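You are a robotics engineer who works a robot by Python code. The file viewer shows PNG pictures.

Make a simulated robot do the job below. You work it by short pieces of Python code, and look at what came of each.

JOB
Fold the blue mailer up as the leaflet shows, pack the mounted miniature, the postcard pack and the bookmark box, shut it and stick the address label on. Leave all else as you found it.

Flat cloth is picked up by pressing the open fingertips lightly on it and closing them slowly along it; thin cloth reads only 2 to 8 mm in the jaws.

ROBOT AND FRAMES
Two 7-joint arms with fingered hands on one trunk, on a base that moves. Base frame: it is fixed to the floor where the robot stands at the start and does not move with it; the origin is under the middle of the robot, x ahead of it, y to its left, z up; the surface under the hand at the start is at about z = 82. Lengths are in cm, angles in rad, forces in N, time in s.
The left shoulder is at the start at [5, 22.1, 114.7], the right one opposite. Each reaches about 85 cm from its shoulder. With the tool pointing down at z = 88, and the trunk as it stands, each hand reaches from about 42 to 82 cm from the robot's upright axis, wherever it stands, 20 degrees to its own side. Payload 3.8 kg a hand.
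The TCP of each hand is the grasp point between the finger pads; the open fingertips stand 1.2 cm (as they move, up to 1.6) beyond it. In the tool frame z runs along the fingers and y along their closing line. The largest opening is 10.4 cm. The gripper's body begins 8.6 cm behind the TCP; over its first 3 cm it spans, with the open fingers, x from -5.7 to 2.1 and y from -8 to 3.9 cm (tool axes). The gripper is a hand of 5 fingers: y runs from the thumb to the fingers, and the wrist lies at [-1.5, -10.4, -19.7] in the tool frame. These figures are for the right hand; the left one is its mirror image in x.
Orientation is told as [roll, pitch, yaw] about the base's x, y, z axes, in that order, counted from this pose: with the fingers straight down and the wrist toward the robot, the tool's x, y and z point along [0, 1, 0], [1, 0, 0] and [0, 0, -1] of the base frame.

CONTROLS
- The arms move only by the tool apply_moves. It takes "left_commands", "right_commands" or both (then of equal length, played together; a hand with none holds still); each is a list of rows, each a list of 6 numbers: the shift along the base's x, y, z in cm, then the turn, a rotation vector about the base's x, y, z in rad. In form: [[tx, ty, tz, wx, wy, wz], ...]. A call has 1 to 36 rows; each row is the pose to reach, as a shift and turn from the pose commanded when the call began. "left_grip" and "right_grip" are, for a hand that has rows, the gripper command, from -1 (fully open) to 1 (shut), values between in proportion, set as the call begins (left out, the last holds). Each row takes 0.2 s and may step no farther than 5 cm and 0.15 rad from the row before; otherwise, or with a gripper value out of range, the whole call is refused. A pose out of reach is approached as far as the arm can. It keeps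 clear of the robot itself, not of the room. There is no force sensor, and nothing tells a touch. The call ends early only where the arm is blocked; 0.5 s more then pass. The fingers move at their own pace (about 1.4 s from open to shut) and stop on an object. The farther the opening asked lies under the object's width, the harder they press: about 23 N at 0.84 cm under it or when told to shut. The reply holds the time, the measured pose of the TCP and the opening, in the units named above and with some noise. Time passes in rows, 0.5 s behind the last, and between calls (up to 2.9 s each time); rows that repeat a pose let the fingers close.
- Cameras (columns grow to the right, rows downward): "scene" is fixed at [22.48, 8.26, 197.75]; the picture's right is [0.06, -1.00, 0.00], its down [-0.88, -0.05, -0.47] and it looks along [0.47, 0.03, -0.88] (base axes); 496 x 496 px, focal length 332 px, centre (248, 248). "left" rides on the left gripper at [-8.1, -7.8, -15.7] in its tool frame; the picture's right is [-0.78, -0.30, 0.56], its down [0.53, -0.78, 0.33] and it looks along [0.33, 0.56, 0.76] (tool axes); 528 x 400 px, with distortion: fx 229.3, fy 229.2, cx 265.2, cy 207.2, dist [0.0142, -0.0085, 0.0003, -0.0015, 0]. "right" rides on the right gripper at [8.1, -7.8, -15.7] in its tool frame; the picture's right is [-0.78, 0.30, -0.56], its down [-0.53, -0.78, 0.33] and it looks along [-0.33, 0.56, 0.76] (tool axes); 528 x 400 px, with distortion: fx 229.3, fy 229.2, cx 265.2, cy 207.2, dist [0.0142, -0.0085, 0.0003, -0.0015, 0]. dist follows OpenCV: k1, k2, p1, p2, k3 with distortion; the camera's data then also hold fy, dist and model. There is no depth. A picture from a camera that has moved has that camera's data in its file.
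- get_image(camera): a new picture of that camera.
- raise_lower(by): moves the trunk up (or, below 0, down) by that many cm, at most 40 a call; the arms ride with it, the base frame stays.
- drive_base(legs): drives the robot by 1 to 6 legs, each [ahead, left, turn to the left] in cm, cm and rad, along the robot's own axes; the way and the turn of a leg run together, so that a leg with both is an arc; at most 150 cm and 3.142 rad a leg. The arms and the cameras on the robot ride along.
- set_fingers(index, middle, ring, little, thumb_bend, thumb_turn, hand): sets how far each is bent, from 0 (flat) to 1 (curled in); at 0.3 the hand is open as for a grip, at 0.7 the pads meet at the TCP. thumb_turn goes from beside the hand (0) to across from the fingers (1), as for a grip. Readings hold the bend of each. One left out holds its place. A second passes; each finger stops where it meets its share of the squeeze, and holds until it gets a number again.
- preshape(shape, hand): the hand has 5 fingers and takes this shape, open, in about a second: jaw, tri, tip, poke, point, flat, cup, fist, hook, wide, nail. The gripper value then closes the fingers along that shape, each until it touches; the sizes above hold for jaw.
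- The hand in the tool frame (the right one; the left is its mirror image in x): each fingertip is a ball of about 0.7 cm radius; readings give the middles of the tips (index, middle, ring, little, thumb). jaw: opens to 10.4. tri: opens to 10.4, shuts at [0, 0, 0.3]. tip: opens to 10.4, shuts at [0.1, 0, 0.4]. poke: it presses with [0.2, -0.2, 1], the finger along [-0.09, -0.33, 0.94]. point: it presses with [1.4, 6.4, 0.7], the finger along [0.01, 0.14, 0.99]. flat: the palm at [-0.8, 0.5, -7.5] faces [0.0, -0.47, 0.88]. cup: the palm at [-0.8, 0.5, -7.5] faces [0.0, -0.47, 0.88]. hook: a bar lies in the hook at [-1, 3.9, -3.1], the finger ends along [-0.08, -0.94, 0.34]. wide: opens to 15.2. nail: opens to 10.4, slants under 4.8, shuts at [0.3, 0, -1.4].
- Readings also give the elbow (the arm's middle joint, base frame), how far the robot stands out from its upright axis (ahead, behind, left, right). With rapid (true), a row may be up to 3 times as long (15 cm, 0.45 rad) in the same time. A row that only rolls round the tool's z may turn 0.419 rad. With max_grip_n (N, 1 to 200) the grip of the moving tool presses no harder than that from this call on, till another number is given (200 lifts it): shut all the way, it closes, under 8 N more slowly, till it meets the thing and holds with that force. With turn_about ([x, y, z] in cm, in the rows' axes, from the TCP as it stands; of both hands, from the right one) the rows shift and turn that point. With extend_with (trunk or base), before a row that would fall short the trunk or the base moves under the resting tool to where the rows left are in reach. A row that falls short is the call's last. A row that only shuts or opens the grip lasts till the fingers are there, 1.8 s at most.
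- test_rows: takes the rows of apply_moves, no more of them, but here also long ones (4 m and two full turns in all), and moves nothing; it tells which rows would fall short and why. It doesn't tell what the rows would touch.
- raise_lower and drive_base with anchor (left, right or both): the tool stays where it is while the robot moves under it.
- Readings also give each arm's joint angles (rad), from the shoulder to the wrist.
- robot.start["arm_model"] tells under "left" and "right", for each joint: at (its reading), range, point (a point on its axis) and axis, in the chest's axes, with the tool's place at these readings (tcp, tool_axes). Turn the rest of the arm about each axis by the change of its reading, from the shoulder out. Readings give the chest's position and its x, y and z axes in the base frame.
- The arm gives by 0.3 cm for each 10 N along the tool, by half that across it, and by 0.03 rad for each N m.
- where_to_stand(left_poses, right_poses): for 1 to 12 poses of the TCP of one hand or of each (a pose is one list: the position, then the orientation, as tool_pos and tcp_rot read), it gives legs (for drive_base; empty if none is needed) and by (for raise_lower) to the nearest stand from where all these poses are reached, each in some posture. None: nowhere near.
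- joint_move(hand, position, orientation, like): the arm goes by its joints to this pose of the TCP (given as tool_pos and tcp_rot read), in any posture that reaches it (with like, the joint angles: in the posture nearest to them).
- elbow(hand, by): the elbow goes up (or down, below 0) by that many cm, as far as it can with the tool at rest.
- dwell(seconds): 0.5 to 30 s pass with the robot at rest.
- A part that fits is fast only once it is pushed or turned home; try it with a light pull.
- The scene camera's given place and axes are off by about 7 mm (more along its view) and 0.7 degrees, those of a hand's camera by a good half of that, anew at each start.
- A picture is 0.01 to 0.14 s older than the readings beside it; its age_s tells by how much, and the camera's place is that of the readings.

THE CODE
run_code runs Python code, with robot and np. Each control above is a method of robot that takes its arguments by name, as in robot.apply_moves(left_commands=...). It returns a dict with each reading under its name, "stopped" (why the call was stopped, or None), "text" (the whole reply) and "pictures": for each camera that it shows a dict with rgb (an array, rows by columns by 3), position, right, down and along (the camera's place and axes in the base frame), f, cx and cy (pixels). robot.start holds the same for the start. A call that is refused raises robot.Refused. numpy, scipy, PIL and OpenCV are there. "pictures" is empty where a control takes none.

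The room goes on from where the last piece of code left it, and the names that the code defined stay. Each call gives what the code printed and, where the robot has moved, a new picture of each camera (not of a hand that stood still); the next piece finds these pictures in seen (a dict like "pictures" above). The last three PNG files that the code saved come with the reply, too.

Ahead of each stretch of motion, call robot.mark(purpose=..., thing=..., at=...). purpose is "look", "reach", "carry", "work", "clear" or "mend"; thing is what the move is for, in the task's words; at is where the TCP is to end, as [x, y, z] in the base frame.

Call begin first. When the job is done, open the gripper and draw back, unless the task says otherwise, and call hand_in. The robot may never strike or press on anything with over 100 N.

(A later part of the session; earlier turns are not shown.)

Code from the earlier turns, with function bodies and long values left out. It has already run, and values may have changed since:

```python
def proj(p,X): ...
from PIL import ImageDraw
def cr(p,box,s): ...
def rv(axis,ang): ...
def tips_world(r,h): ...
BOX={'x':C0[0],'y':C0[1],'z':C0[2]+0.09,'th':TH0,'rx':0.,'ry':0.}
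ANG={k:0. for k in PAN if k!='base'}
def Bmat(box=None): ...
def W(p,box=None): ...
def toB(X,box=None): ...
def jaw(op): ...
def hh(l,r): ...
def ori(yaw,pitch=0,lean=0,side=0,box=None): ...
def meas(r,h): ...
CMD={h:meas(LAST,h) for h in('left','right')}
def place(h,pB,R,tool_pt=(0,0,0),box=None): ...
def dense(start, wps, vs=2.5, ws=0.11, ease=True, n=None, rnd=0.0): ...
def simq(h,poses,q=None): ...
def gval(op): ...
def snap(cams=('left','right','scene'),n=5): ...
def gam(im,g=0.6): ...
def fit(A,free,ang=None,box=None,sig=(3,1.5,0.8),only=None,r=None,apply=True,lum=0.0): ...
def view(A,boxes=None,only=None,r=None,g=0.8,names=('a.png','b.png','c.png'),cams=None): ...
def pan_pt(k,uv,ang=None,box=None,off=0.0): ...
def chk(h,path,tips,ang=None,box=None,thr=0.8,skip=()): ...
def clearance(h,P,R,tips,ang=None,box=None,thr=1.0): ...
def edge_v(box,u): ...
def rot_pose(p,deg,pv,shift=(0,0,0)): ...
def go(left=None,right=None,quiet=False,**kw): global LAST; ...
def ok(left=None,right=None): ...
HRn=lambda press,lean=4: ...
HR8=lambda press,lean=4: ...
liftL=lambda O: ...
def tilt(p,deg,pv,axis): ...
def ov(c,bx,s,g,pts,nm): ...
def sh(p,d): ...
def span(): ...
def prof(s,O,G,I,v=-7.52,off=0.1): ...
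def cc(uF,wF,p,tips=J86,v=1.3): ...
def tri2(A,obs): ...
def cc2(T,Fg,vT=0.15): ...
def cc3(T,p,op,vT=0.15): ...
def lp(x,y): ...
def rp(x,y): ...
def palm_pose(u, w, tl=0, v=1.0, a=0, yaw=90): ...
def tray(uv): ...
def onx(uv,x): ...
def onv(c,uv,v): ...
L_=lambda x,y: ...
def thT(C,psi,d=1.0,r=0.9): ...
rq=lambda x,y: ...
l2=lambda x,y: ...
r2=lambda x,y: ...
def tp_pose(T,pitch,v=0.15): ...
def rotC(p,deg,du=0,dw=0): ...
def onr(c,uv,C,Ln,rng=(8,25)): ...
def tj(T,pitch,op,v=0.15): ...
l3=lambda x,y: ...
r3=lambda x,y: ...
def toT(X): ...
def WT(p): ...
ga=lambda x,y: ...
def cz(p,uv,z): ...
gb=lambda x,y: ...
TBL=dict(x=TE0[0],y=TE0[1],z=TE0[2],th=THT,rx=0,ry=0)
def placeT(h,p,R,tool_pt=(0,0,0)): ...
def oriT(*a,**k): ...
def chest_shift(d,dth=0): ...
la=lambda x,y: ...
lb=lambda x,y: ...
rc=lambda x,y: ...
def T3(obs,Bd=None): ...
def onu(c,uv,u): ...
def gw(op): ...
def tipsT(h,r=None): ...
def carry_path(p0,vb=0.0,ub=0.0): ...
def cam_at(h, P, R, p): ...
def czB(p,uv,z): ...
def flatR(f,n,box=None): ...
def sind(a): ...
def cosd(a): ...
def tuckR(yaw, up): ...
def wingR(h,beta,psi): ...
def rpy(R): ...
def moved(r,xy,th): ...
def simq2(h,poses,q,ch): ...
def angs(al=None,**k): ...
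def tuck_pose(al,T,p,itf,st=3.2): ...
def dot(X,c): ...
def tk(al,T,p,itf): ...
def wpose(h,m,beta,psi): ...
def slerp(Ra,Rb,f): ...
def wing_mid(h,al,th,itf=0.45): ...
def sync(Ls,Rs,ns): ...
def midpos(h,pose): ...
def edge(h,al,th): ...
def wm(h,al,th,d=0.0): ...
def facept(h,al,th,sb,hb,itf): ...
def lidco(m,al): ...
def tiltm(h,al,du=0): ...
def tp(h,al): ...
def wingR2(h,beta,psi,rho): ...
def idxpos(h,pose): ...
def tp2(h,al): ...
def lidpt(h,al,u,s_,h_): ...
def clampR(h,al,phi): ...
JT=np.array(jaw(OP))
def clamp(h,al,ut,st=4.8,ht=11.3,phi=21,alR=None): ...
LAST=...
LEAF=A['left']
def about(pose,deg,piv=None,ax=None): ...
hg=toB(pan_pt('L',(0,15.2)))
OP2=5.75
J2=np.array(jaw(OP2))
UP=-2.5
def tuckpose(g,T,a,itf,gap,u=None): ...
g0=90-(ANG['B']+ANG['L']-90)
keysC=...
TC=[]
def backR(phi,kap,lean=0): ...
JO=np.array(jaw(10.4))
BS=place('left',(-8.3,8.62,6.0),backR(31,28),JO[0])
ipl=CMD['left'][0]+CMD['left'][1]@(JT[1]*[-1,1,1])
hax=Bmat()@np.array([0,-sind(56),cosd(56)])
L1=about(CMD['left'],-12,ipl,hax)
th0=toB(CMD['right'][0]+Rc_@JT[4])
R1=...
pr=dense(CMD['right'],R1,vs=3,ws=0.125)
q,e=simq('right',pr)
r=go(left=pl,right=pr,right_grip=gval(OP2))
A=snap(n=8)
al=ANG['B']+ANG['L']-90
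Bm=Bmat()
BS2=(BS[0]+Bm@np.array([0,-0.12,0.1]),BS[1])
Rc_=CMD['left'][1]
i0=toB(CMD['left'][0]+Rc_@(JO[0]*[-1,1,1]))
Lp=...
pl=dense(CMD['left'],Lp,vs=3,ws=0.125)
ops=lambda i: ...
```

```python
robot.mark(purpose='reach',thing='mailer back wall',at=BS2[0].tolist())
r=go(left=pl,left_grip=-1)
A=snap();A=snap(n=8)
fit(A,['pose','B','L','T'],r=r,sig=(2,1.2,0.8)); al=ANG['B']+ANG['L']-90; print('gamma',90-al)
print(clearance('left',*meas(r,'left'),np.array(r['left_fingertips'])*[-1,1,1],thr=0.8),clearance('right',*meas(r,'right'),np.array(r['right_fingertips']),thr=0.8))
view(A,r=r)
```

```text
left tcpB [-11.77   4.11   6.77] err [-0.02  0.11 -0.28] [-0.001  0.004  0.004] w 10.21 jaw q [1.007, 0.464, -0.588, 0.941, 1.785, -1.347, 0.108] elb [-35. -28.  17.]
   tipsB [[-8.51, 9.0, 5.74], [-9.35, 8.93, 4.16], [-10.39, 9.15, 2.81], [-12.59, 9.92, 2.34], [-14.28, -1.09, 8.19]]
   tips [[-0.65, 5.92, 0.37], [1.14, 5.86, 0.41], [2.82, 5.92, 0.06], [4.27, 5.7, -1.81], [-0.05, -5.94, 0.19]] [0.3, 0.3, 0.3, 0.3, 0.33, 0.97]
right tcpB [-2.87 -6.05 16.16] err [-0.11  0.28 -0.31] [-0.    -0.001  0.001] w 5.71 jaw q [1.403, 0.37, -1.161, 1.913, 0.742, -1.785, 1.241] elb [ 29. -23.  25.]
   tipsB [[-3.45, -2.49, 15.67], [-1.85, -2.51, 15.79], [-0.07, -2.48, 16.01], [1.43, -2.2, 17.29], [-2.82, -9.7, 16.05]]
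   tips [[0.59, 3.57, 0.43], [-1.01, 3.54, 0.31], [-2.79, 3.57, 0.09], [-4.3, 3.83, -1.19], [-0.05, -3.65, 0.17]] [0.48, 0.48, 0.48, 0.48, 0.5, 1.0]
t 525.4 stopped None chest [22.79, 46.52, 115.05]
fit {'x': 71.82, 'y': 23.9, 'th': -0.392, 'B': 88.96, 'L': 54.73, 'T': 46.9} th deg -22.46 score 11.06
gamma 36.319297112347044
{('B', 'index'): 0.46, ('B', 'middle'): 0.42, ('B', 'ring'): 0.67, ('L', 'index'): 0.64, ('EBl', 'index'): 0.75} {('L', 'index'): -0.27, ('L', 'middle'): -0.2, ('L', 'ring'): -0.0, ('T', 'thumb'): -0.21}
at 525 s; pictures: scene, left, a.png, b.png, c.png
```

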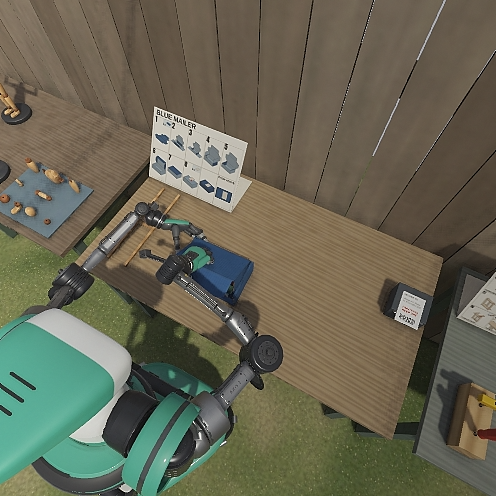

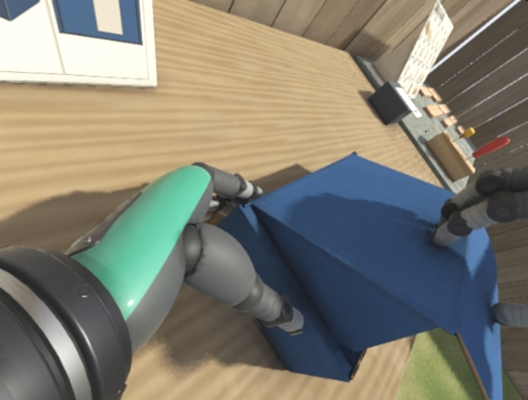

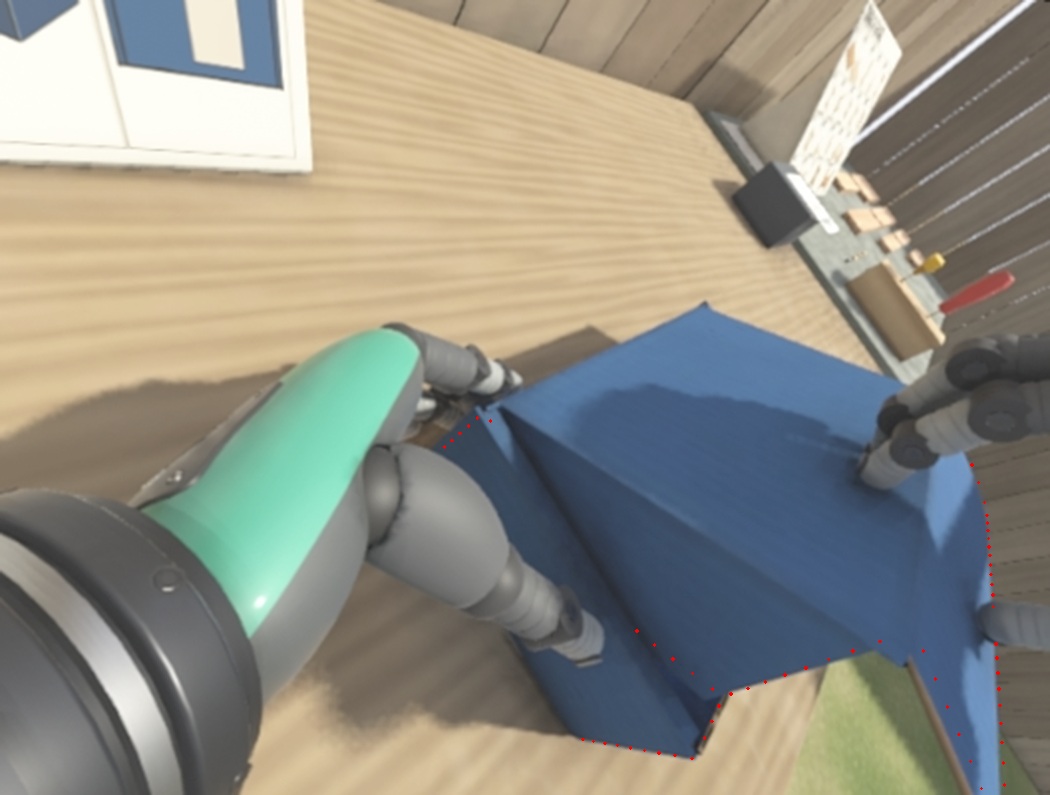

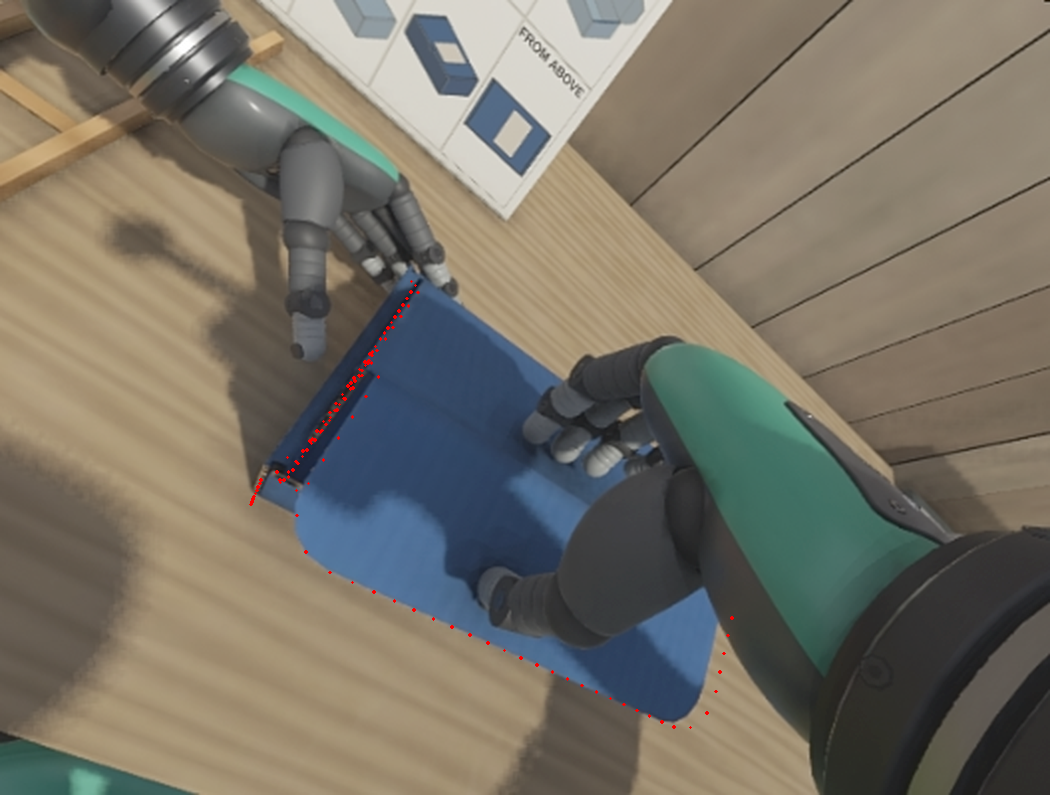

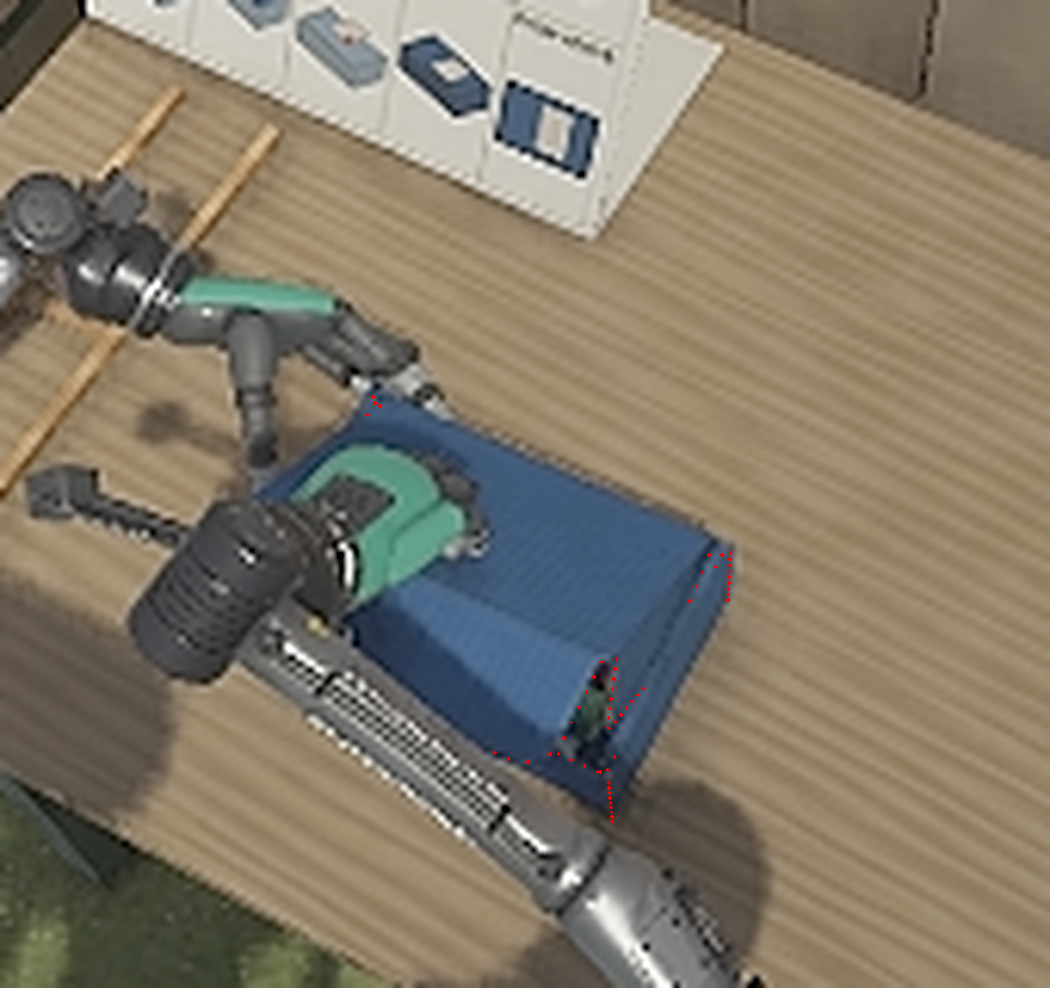

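```python
up_=np.array([0,0,0.2])
K=[(p[0]+up_,p[1]) for p in TC]
pr=[];a=CMD['right']
for p,n in zip(K[2:8],[2,2,1,1,1,2]): pr+=dense(a,[p],n=n,ease=False); a=p
BS3=(CMD['left'][0]+Bmat()@np.array([0,-0.25,0]),CMD['left'][1])
pl=[BS3]*len(pr)
print(len(pr),ok(left=pl,right=pr))
robot.mark(purpose='work',thing='mailer tuck flap',at=K[7][0].tolist())
r=go(left=pl,right=pr)
A=snap();A=snap(n=8)
ANG.update(angs(60,T=108))
fit(A,['pose','L','T'],r=r,sig=(3,2,1))
fit(A,['pose','B','L','T'],r=r,sig=(1.2,0.8)); al=ANG['B']+ANG['L']-90; print('gamma',90-al,toB(pan_pt('T',(0,37.42))))
print(clearance('left',*meas(r,'left'),np.array(r['left_fingertips'])*[-1,1,1],thr=0.8),clearance('right',*meas(r,'right'),np.array(r['right_fingertips']),thr=0.8))
view(A,r=r)
```

```text
9 True
left tcpB [-11.69   4.     6.82] err [-0.05  0.13 -0.23] [0.003 0.003 0.005] w 10.19 jaw q [0.997, 0.471, -0.585, 0.958, 1.785, -1.34, 0.113] elb [-35. -28.  17.]
   tipsB [[-8.53, 8.86, 5.79], [-9.16, 8.93, 4.28], [-10.28, 9.05, 2.88], [-12.47, 9.83, 2.42], [-14.23, -1.19, 8.21]]
   tips [[-0.57, 5.85, 0.29], [1.06, 5.99, 0.39], [2.82, 5.92, 0.06], [4.27, 5.7, -1.81], [-0.05, -5.94, 0.19]] [0.3, 0.3, 0.3, 0.3, 0.3, 0.97]
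right tcpB [-2.8  -3.03 12.1 ] err [-0.1  -0.06  0.12] [-0.003  0.     0.009] w 5.79 jaw q [1.339, 0.445, -1.358, 1.995, 0.347, -1.59, 1.367] elb [ 31. -25.  23.]
   tipsB [[-3.39, 0.51, 12.71], [-1.79, 0.45, 12.82], [-0.01, 0.42, 13.03], [1.5, 0.3, 14.34], [-2.78, -6.36, 10.82]]
   tips [[0.59, 3.57, 0.43], [-1.01, 3.54, 0.31], [-2.79, 3.57, 0.09], [-4.3, 3.83, -1.19], [-0.02, -3.56, 0.27]] [0.48, 0.48, 0.48, 0.48, 0.48, 1.0]
t 527.7 stopped None chest [22.72, 46.53, 115.06]
fit {'x': 72.22, 'y': 23.79, 'th': -0.371, 'L': 62.22, 'T': 112.59} th deg -21.23 score 14.1
fit {'x': 72.31, 'y': 23.74, 'th': -0.377, 'B': 90.12, 'L': 61.57, 'T': 113.5} th deg -21.6 score 14.69
gamma 28.315434616816106 [ 0.    -6.235  7.664]
{('B', 'index'): -0.05, ('B', 'middle'): 0.03, ('B', 'ring'): 0.16, ('L', 'index'): 0.2, ('EBl', 'index'): 0.36, ('Wl', 'index'): 0.39, ('Ol', 'index'): 0.32, ('Gl', 'index'): 0.49, ('Il', 'index'): 0.51} {('L', 'index'): 0.2, ('L', 'middle'): 0.26, ('L', 'ring'): 0.42, ('T', 'thumb'): 0.08}
at 528 s; pictures: scene, right, a.png, b.png, c.png
```

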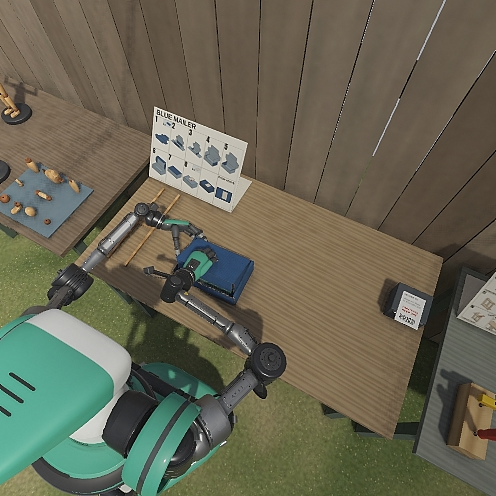

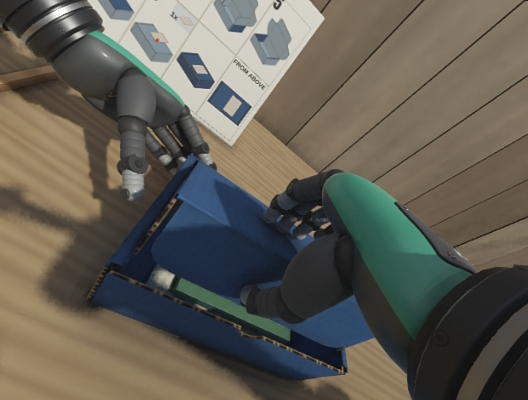

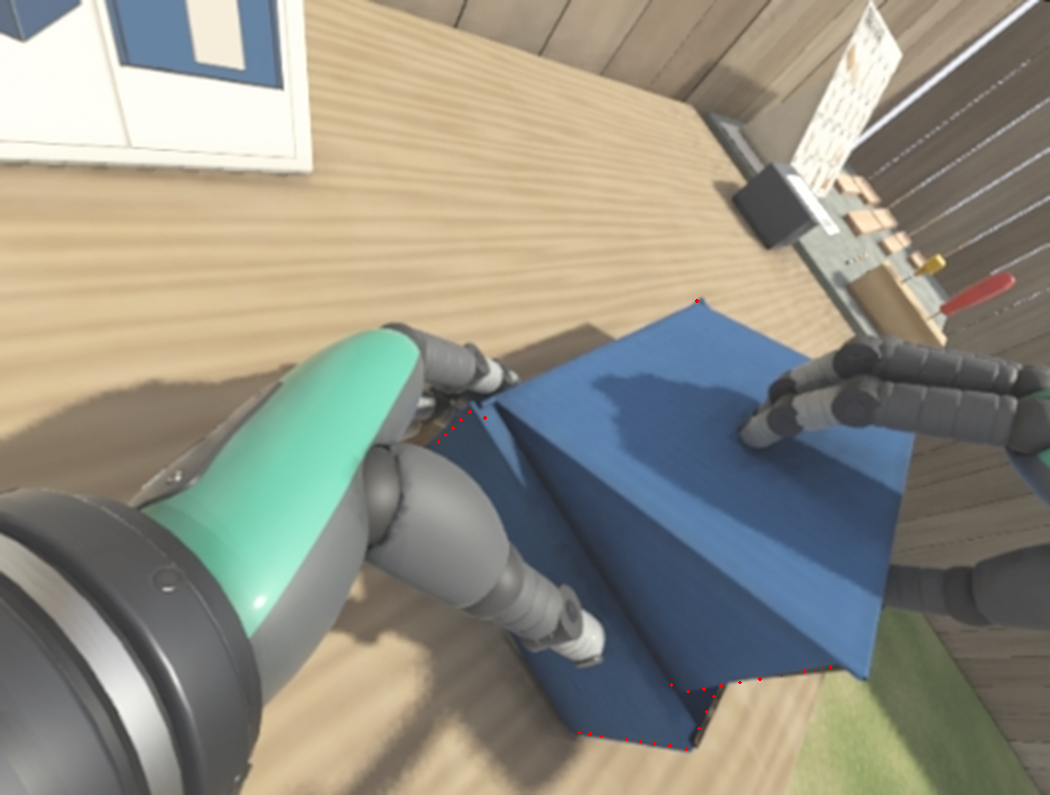

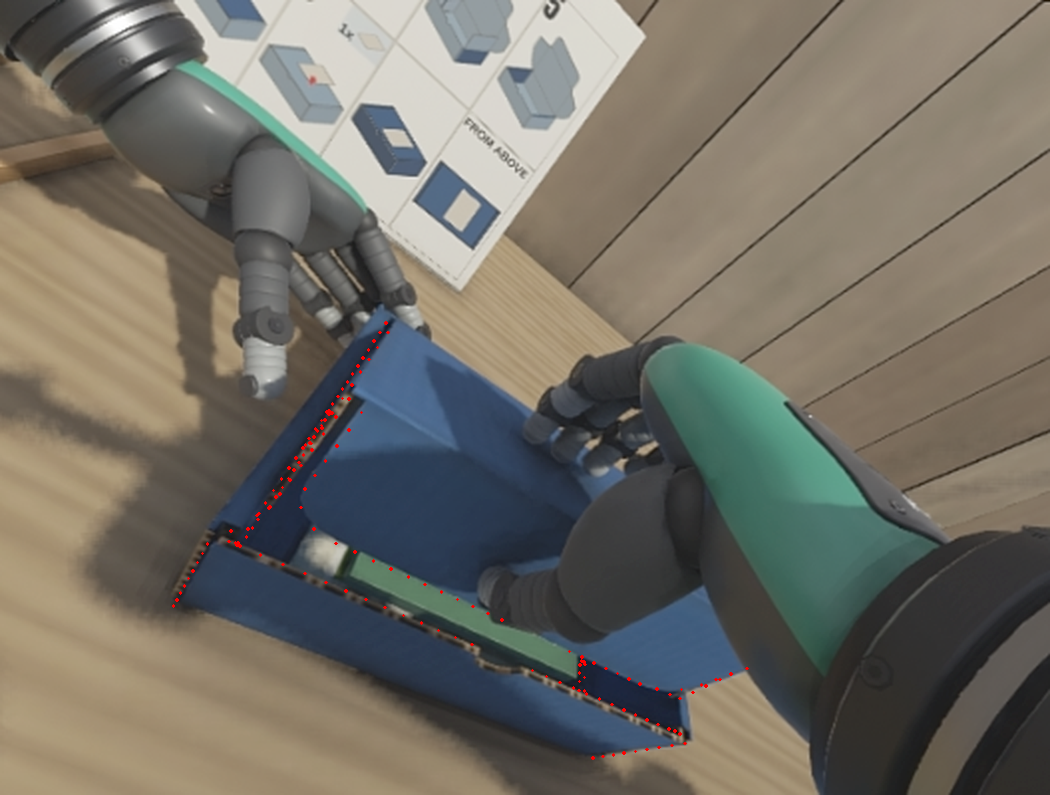

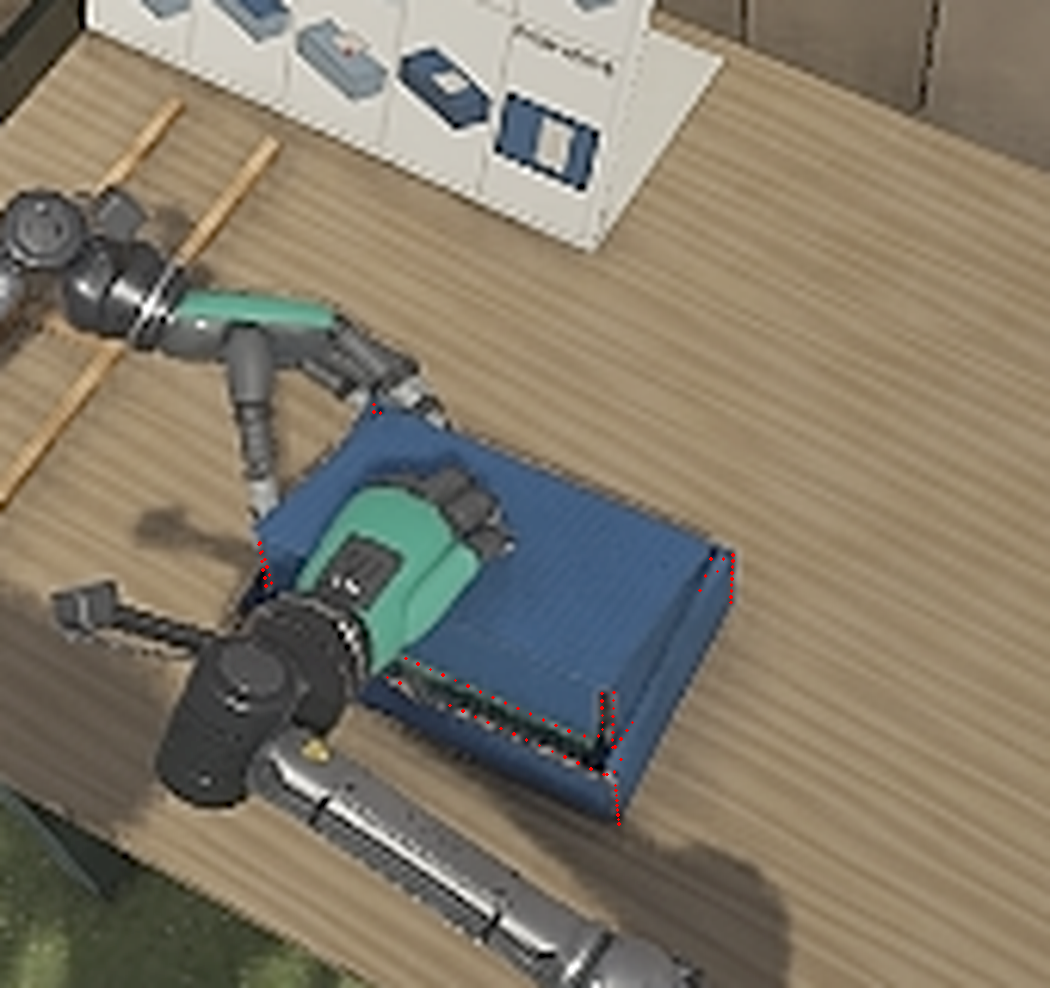

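```python
hg=toB(pan_pt('L',(0,15.2))); g0=90-(ANG['B']+ANG['L']-90)
Pm=toB(CMD['right'][0]+CMD['right'][1]@J2[1]); d=Pm[1:]-hg[1:]; rr=d@[-cosd(g0),sind(g0)]; off=d@[sind(g0),cosd(g0)]
Rl=Bmat().T@CMD['right'][1]; p0=np.degrees(np.arcsin(Rl[2,1])); yw=np.degrees(np.arctan2(-Rl[0,1],Rl[1,1])); print(Pm,rr,off,p0,yw)
def closep(g,p,o,dr=0):
    x=hg[1:]+(rr+dr)*np.array([-cosd(g),sind(g)])+o*np.array([sind(g),cosd(g)])
    return place('right',(Pm[0],*x),ori(yw,p),J2[1])
ks=[(26.5,p0+1.8,off-0.1),(23.8,p0+4.5,0.55),(21,p0+6,0.5),(18.5,17,0.5),(15.5,10,0.5),(12,4,0.5),(8,-1,0.5),(4,-5,0.5),(1,-8,0.5),(-1,-9,0.5)]
pr=[closep(*k) for k in ks]
for k,p in zip(ks,pr): print(k,toB(p[0]+p[1]@J2[4]).round(2),chk('right',[p],J2,ang=angs(90-k[0],T=104 if k[0]>15 else 92),thr=0.7))
print(ok(right=pr))
robot.mark(purpose='work',thing='mailer lid',at=pr[-1][0].tolist())
r=go(right=pr)
A=snap();A=snap(n=8)
ANG.update(angs(90,T=90))
fit(A,['pose'],r=r,sig=(1.2,0.8),apply=False)
view(A,r=r)
```

```text
[-1.538  0.058 12.617] 9.209176157250804 0.9074085385361528 16.819442075533086 -1.2938050480660617
(26.5, np.float64(18.619442075533087), np.float64(0.8074085385361528)) [-2.8  -6.98 10.15] {('L', 'index'): (0.08, 0), ('L', 'middle'): (0.03, 0), ('L', 'ring'): (0.38, 0), ('T', 'thumb'): (-0.58, 0)}
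(23.8, np.float64(21.319442075533086), 0.55) [-2.8  -7.19  9.21] {('L', 'index'): (-0.18, 0), ('L', 'middle'): (-0.23, 0), ('L', 'ring'): (0.12, 0), ('T', 'thumb'): (-0.52, 0)}
(21, np.float64(22.819442075533086), 0.5) [-2.8  -7.34  8.59] {('F', 'thumb'): (0.31, 0), ('L', 'index'): (-0.23, 0), ('L', 'middle'): (-0.28, 0), ('L', 'ring'): (0.08, 0), ('T', 'thumb'): (-0.43, 0)}
(18.5, 17, 0.5) [-2.81 -7.73  8.91] {('F', 'thumb'): (0.58, 0), ('L', 'index'): (-0.23, 0), ('L', 'middle'): (-0.28, 0), ('L', 'ring'): (0.11, 0), ('T', 'thumb'): (-0.0, 0)}
(15.5, 10, 0.5) [-2.81 -8.08  9.31] {('L', 'index'): (-0.22, 0), ('L', 'middle'): (-0.28, 0), ('L', 'ring'): (0.13, 0), ('T', 'thumb'): (0.33, 0)}
(12, 4, 0.5) [-2.81 -8.31  9.52] {('L', 'index'): (-0.21, 0), ('L', 'middle'): (-0.28, 0), ('L', 'ring'): (0.15, 0), ('L', 'thumb'): (0.54, 0), ('T', 'thumb'): (0.19, 0)}
(8, -1, 0.5) [-2.81 -8.46  9.52] {('L', 'index'): (-0.21, 0), ('L', 'middle'): (-0.28, 0), ('L', 'ring'): (0.15, 0), ('L', 'thumb'): (0.37, 0), ('T', 'thumb'): (0.35, 0)}
(4, -5, 0.5) [-2.81 -8.53  9.38] {('L', 'index'): (-0.21, 0), ('L', 'middle'): (-0.28, 0), ('L', 'ring'): (0.14, 0), ('L', 'thumb'): (0.62, 0), ('T', 'thumb'): (0.62, 0)}
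(1, -8, 0.5) [-2.81 -8.52  9.27] {('L', 'index'): (-0.21, 0), ('L', 'middle'): (-0.28, 0), ('L', 'ring'): (0.13, 0)}
(-1, -9, 0.5) [-2.81 -8.52  9.08] {('L', 'index'): (-0.21, 0), ('L', 'middle'): (-0.28, 0), ('L', 'ring'): (0.13, 0)}
True
left tcpB [-11.55   3.53   6.86] err [ 0.01  0.   -0.19] [0.001 0.001 0.004] w 10.2 jaw q [0.997, 0.471, -0.585, 0.956, 1.785, -1.344, 0.113] elb [-36. -28.  17.]
   tipsB [[-8.62, 7.49, 6.03], [-9.0, 8.31, 4.33], [-10.05, 8.54, 2.91], [-12.23, 9.36, 2.44], [-14.18, -1.62, 8.26]]
   tips [[-0.61, 4.95, 0.43], [1.07, 5.87, 0.4], [2.82, 5.92, 0.06], [4.27, 5.7, -1.81], [-0.05, -5.94, 0.19]] [0.35, 0.3, 0.3, 0.3, 0.3, 0.97]
right tcpB [-2.86 -4.81  9.27] err [-0.15  0.1   0.51] [ 0.01   0.003 -0.001] w 5.53 jaw q [1.339, 0.363, -1.232, 1.747, 0.777, -1.644, 1.194] elb [ 28. -25.  23.]
   tipsB [[-3.48, -1.57, 8.39], [-1.64, -1.42, 8.42], [0.01, -1.36, 8.65], [1.53, -0.95, 9.87], [-2.92, -8.37, 9.52]]
   tips [[0.69, 3.32, 0.4], [-1.14, 3.5, 0.33], [-2.79, 3.57, 0.09], [-4.3, 3.83, -1.19], [-0.02, -3.56, 0.27]] [0.5, 0.48, 0.48, 0.48, 0.49, 1.0]
t 530.3 stopped None chest [22.7, 46.56, 115.16]
fit {'x': 71.73, 'y': 24.13, 'th': -0.334} th deg -19.14 score 8.11
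at 530 s; pictures: scene, right, a.png, b.png, c.png
```

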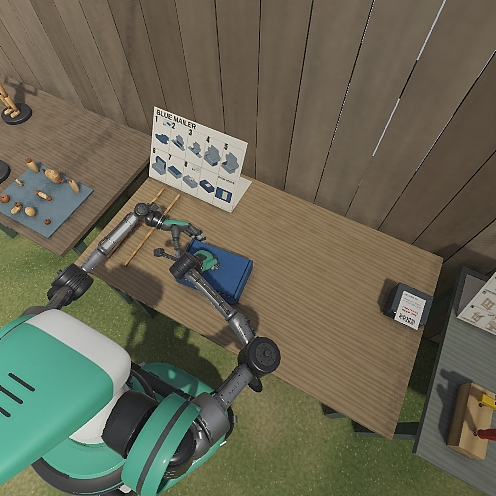

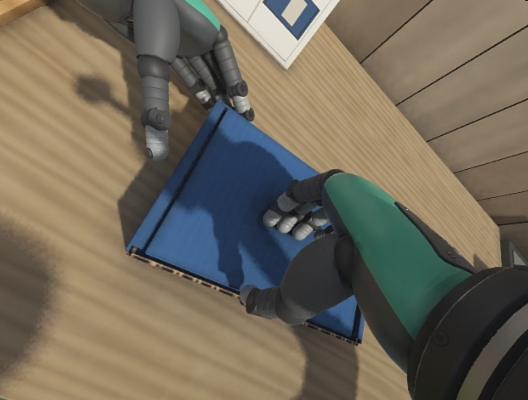

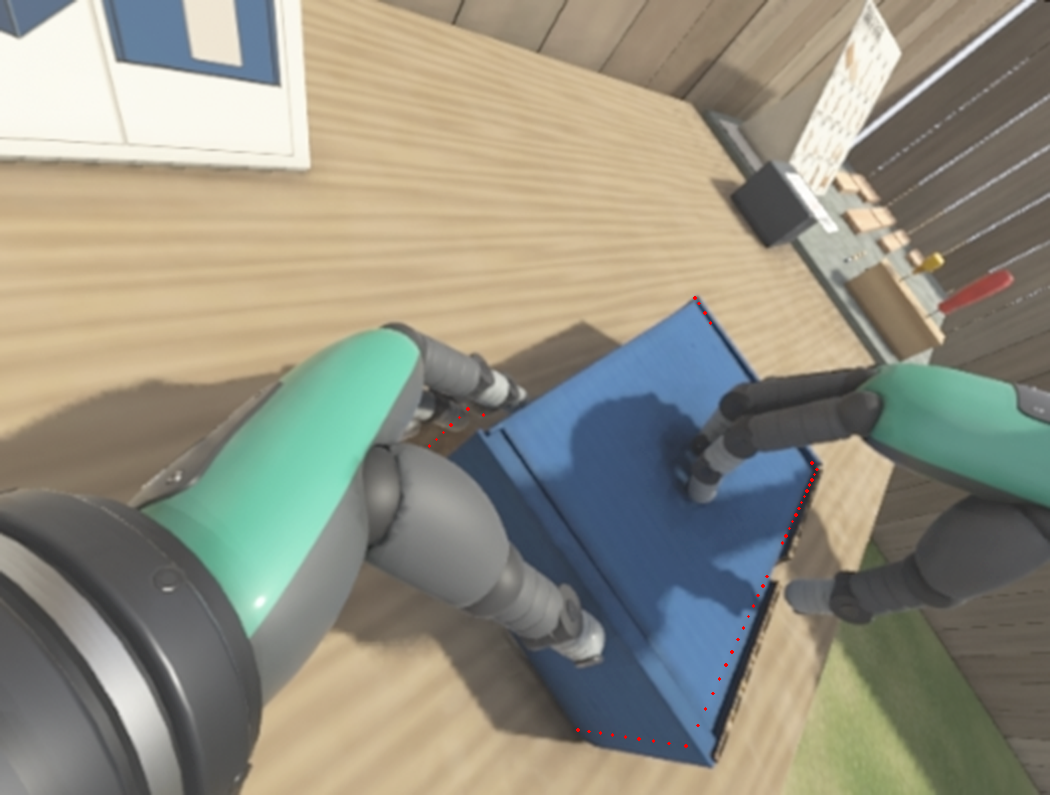

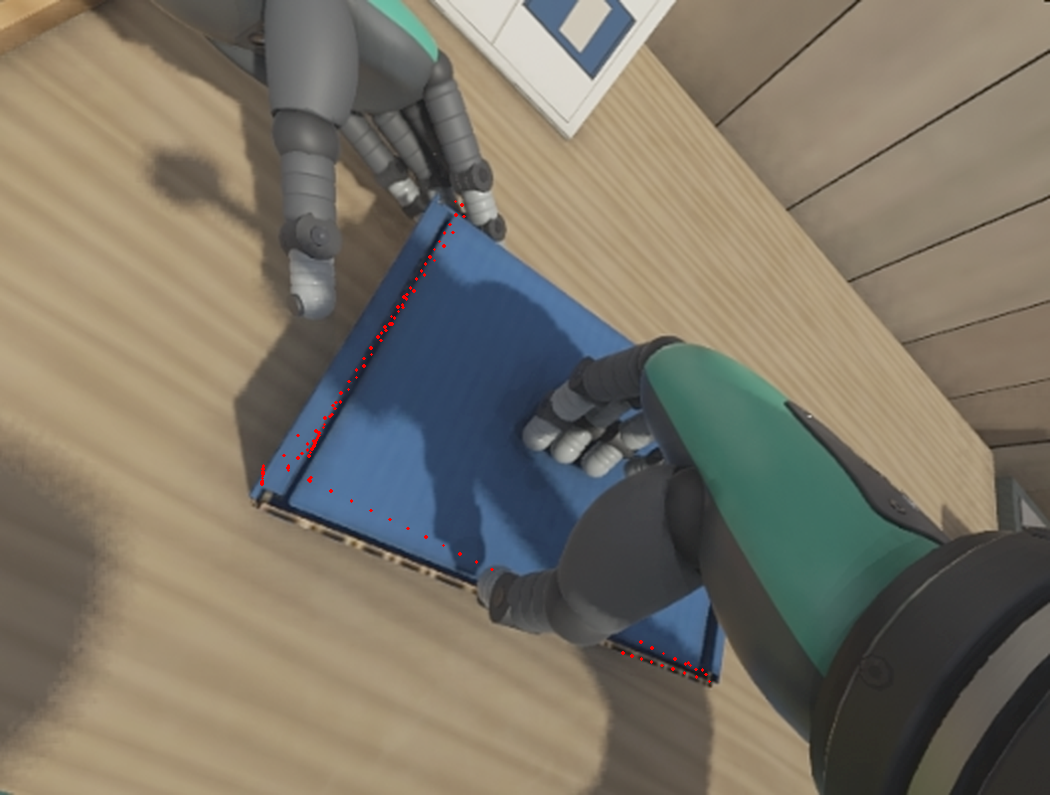

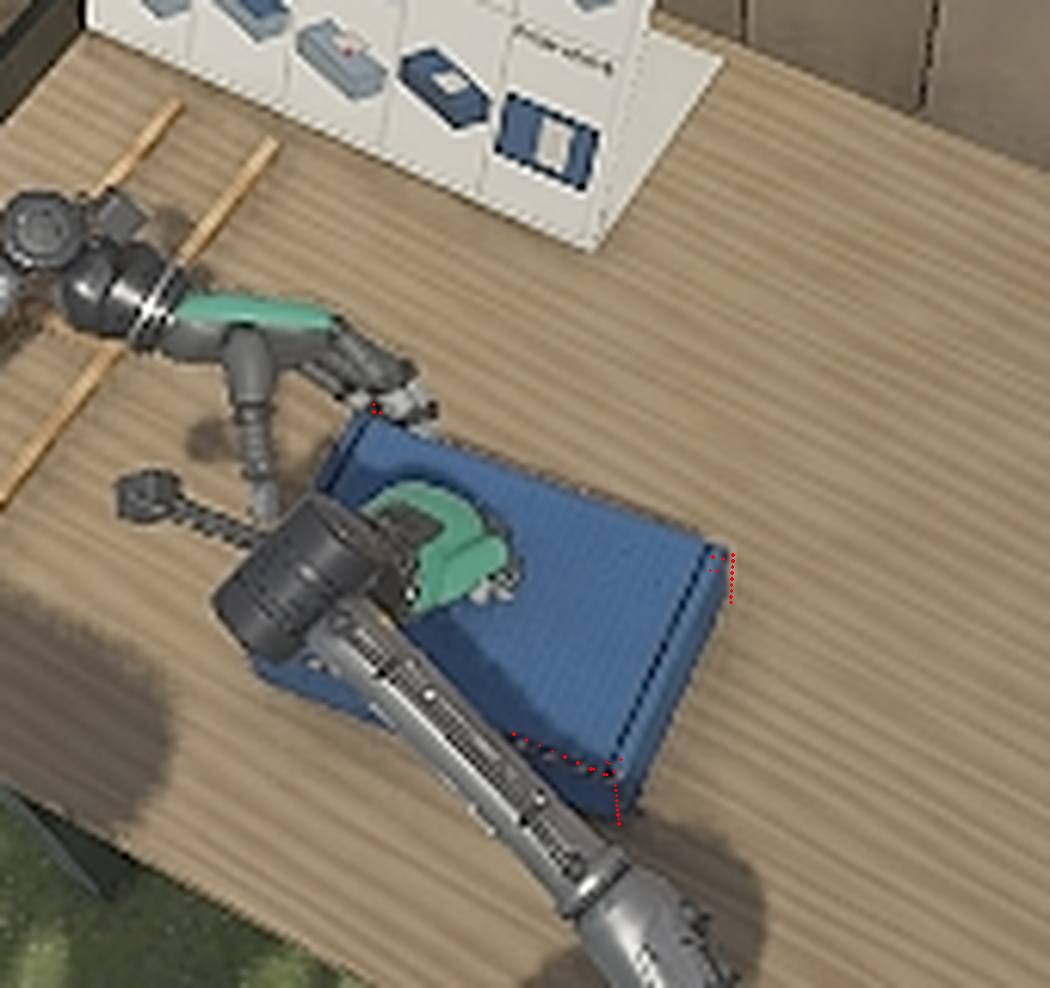

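```python
BOX.update({'x':71.73,'y':24.13,'th':-0.334})
fit(A,['pose'],r=LAST,sig=(1.5,0.8))
p=A['left']; bx=np.array([220,130,430,395]); s=4; im=gam(cr(p,bx,s),0.7); d=ImageDraw.Draw(im)
def dot(X,c,p,d,bx,s,rr=2):
    for x_,y_ in (proj(p,np.atleast_2d(X))+.5-bx[:2])*s: d.ellipse([x_-rr,y_-rr,x_+rr,y_+rr],fill=c)
dot(W([[-11,v,7.6] for v in np.linspace(-7.5,7.7,9)]),(255,0,0),p,d,bx,s)
dot(W([[-12.3,v,7.7] for v in np.linspace(-7.75,7.75,9)]),(255,255,0),p,d,bx,s)
dot(W([[u,-7.5,7.6] for u in np.linspace(-11,11,9)]),(255,0,0),p,d,bx,s)
im.save('a.png')
p=A['right']; bx=np.array([115,90,375,355]); s=4; gam(cr(p,bx,s),0.7).save('b.png')
print(toB(tips_world(LAST,'left')).round(2).tolist(),toB(tips_world(LAST,'right')).round(2).tolist())
```

```text
fit {'x': 71.73, 'y': 24.13, 'th': -0.334} th deg -19.12 score 8.25
[[-8.1, 8.54, 6.03], [-8.44, 9.37, 4.33], [-9.48, 9.65, 2.91], [-11.63, 10.56, 2.44], [-14.05, -0.32, 8.26]] [[-3.36, -0.74, 8.39], [-1.52, -0.67, 8.42], [0.13, -0.68, 8.65], [1.67, -0.34, 9.87], [-3.1, -7.56, 9.52]]
at 530 s; pictures: a.png, b.png
```

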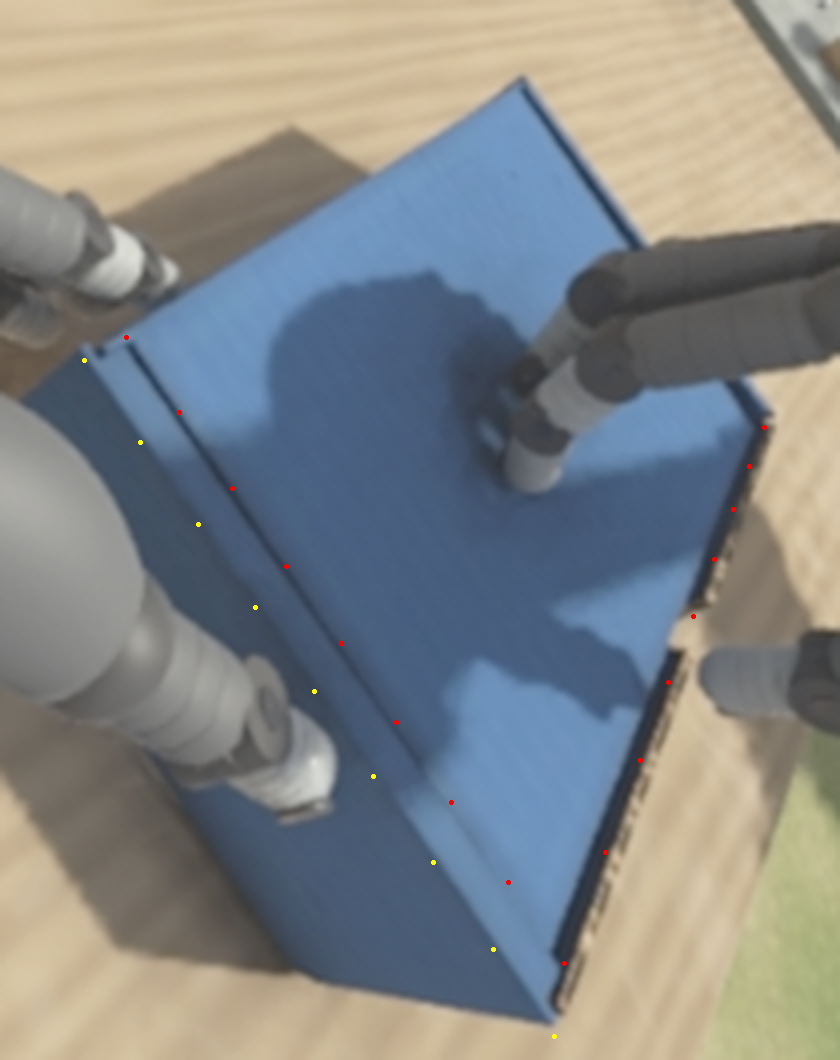

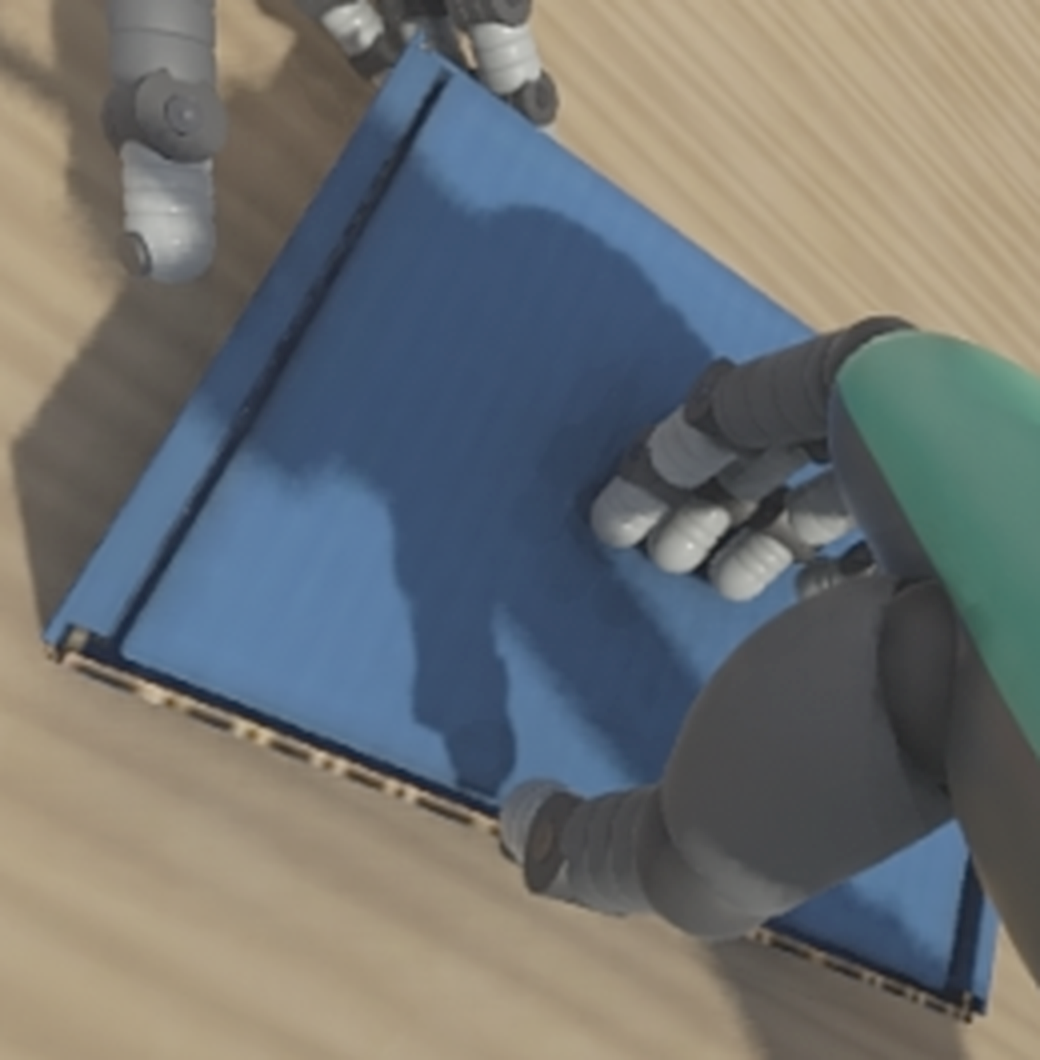

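```python
A2=snap(('left','scene'),n=16)
p=A2['left']; gam(cr(p,[360,70,430,135],14),0.7).save('a.png')
p=A2['scene']; gam(cr(p,[378,275,442,339],15),0.8).save('b.png')
print(toT([*LAST['robot x, y, heading'][:2],82]),toT(W([0,0,0])),np.degrees(BOX['th']-TBL['th']),toT(LAST['chest position']))
p=LEAF; gam(cr(p,[85,115,165,200],12),0.9).save('c.png')
```

```text
[ -8.062 -33.832   0.136] [-7.989 21.191  0.1  ] 5.281539525514246 [ -8.158 -32.723  33.296]
at 530 s; pictures: a.png, b.png, c.png
```

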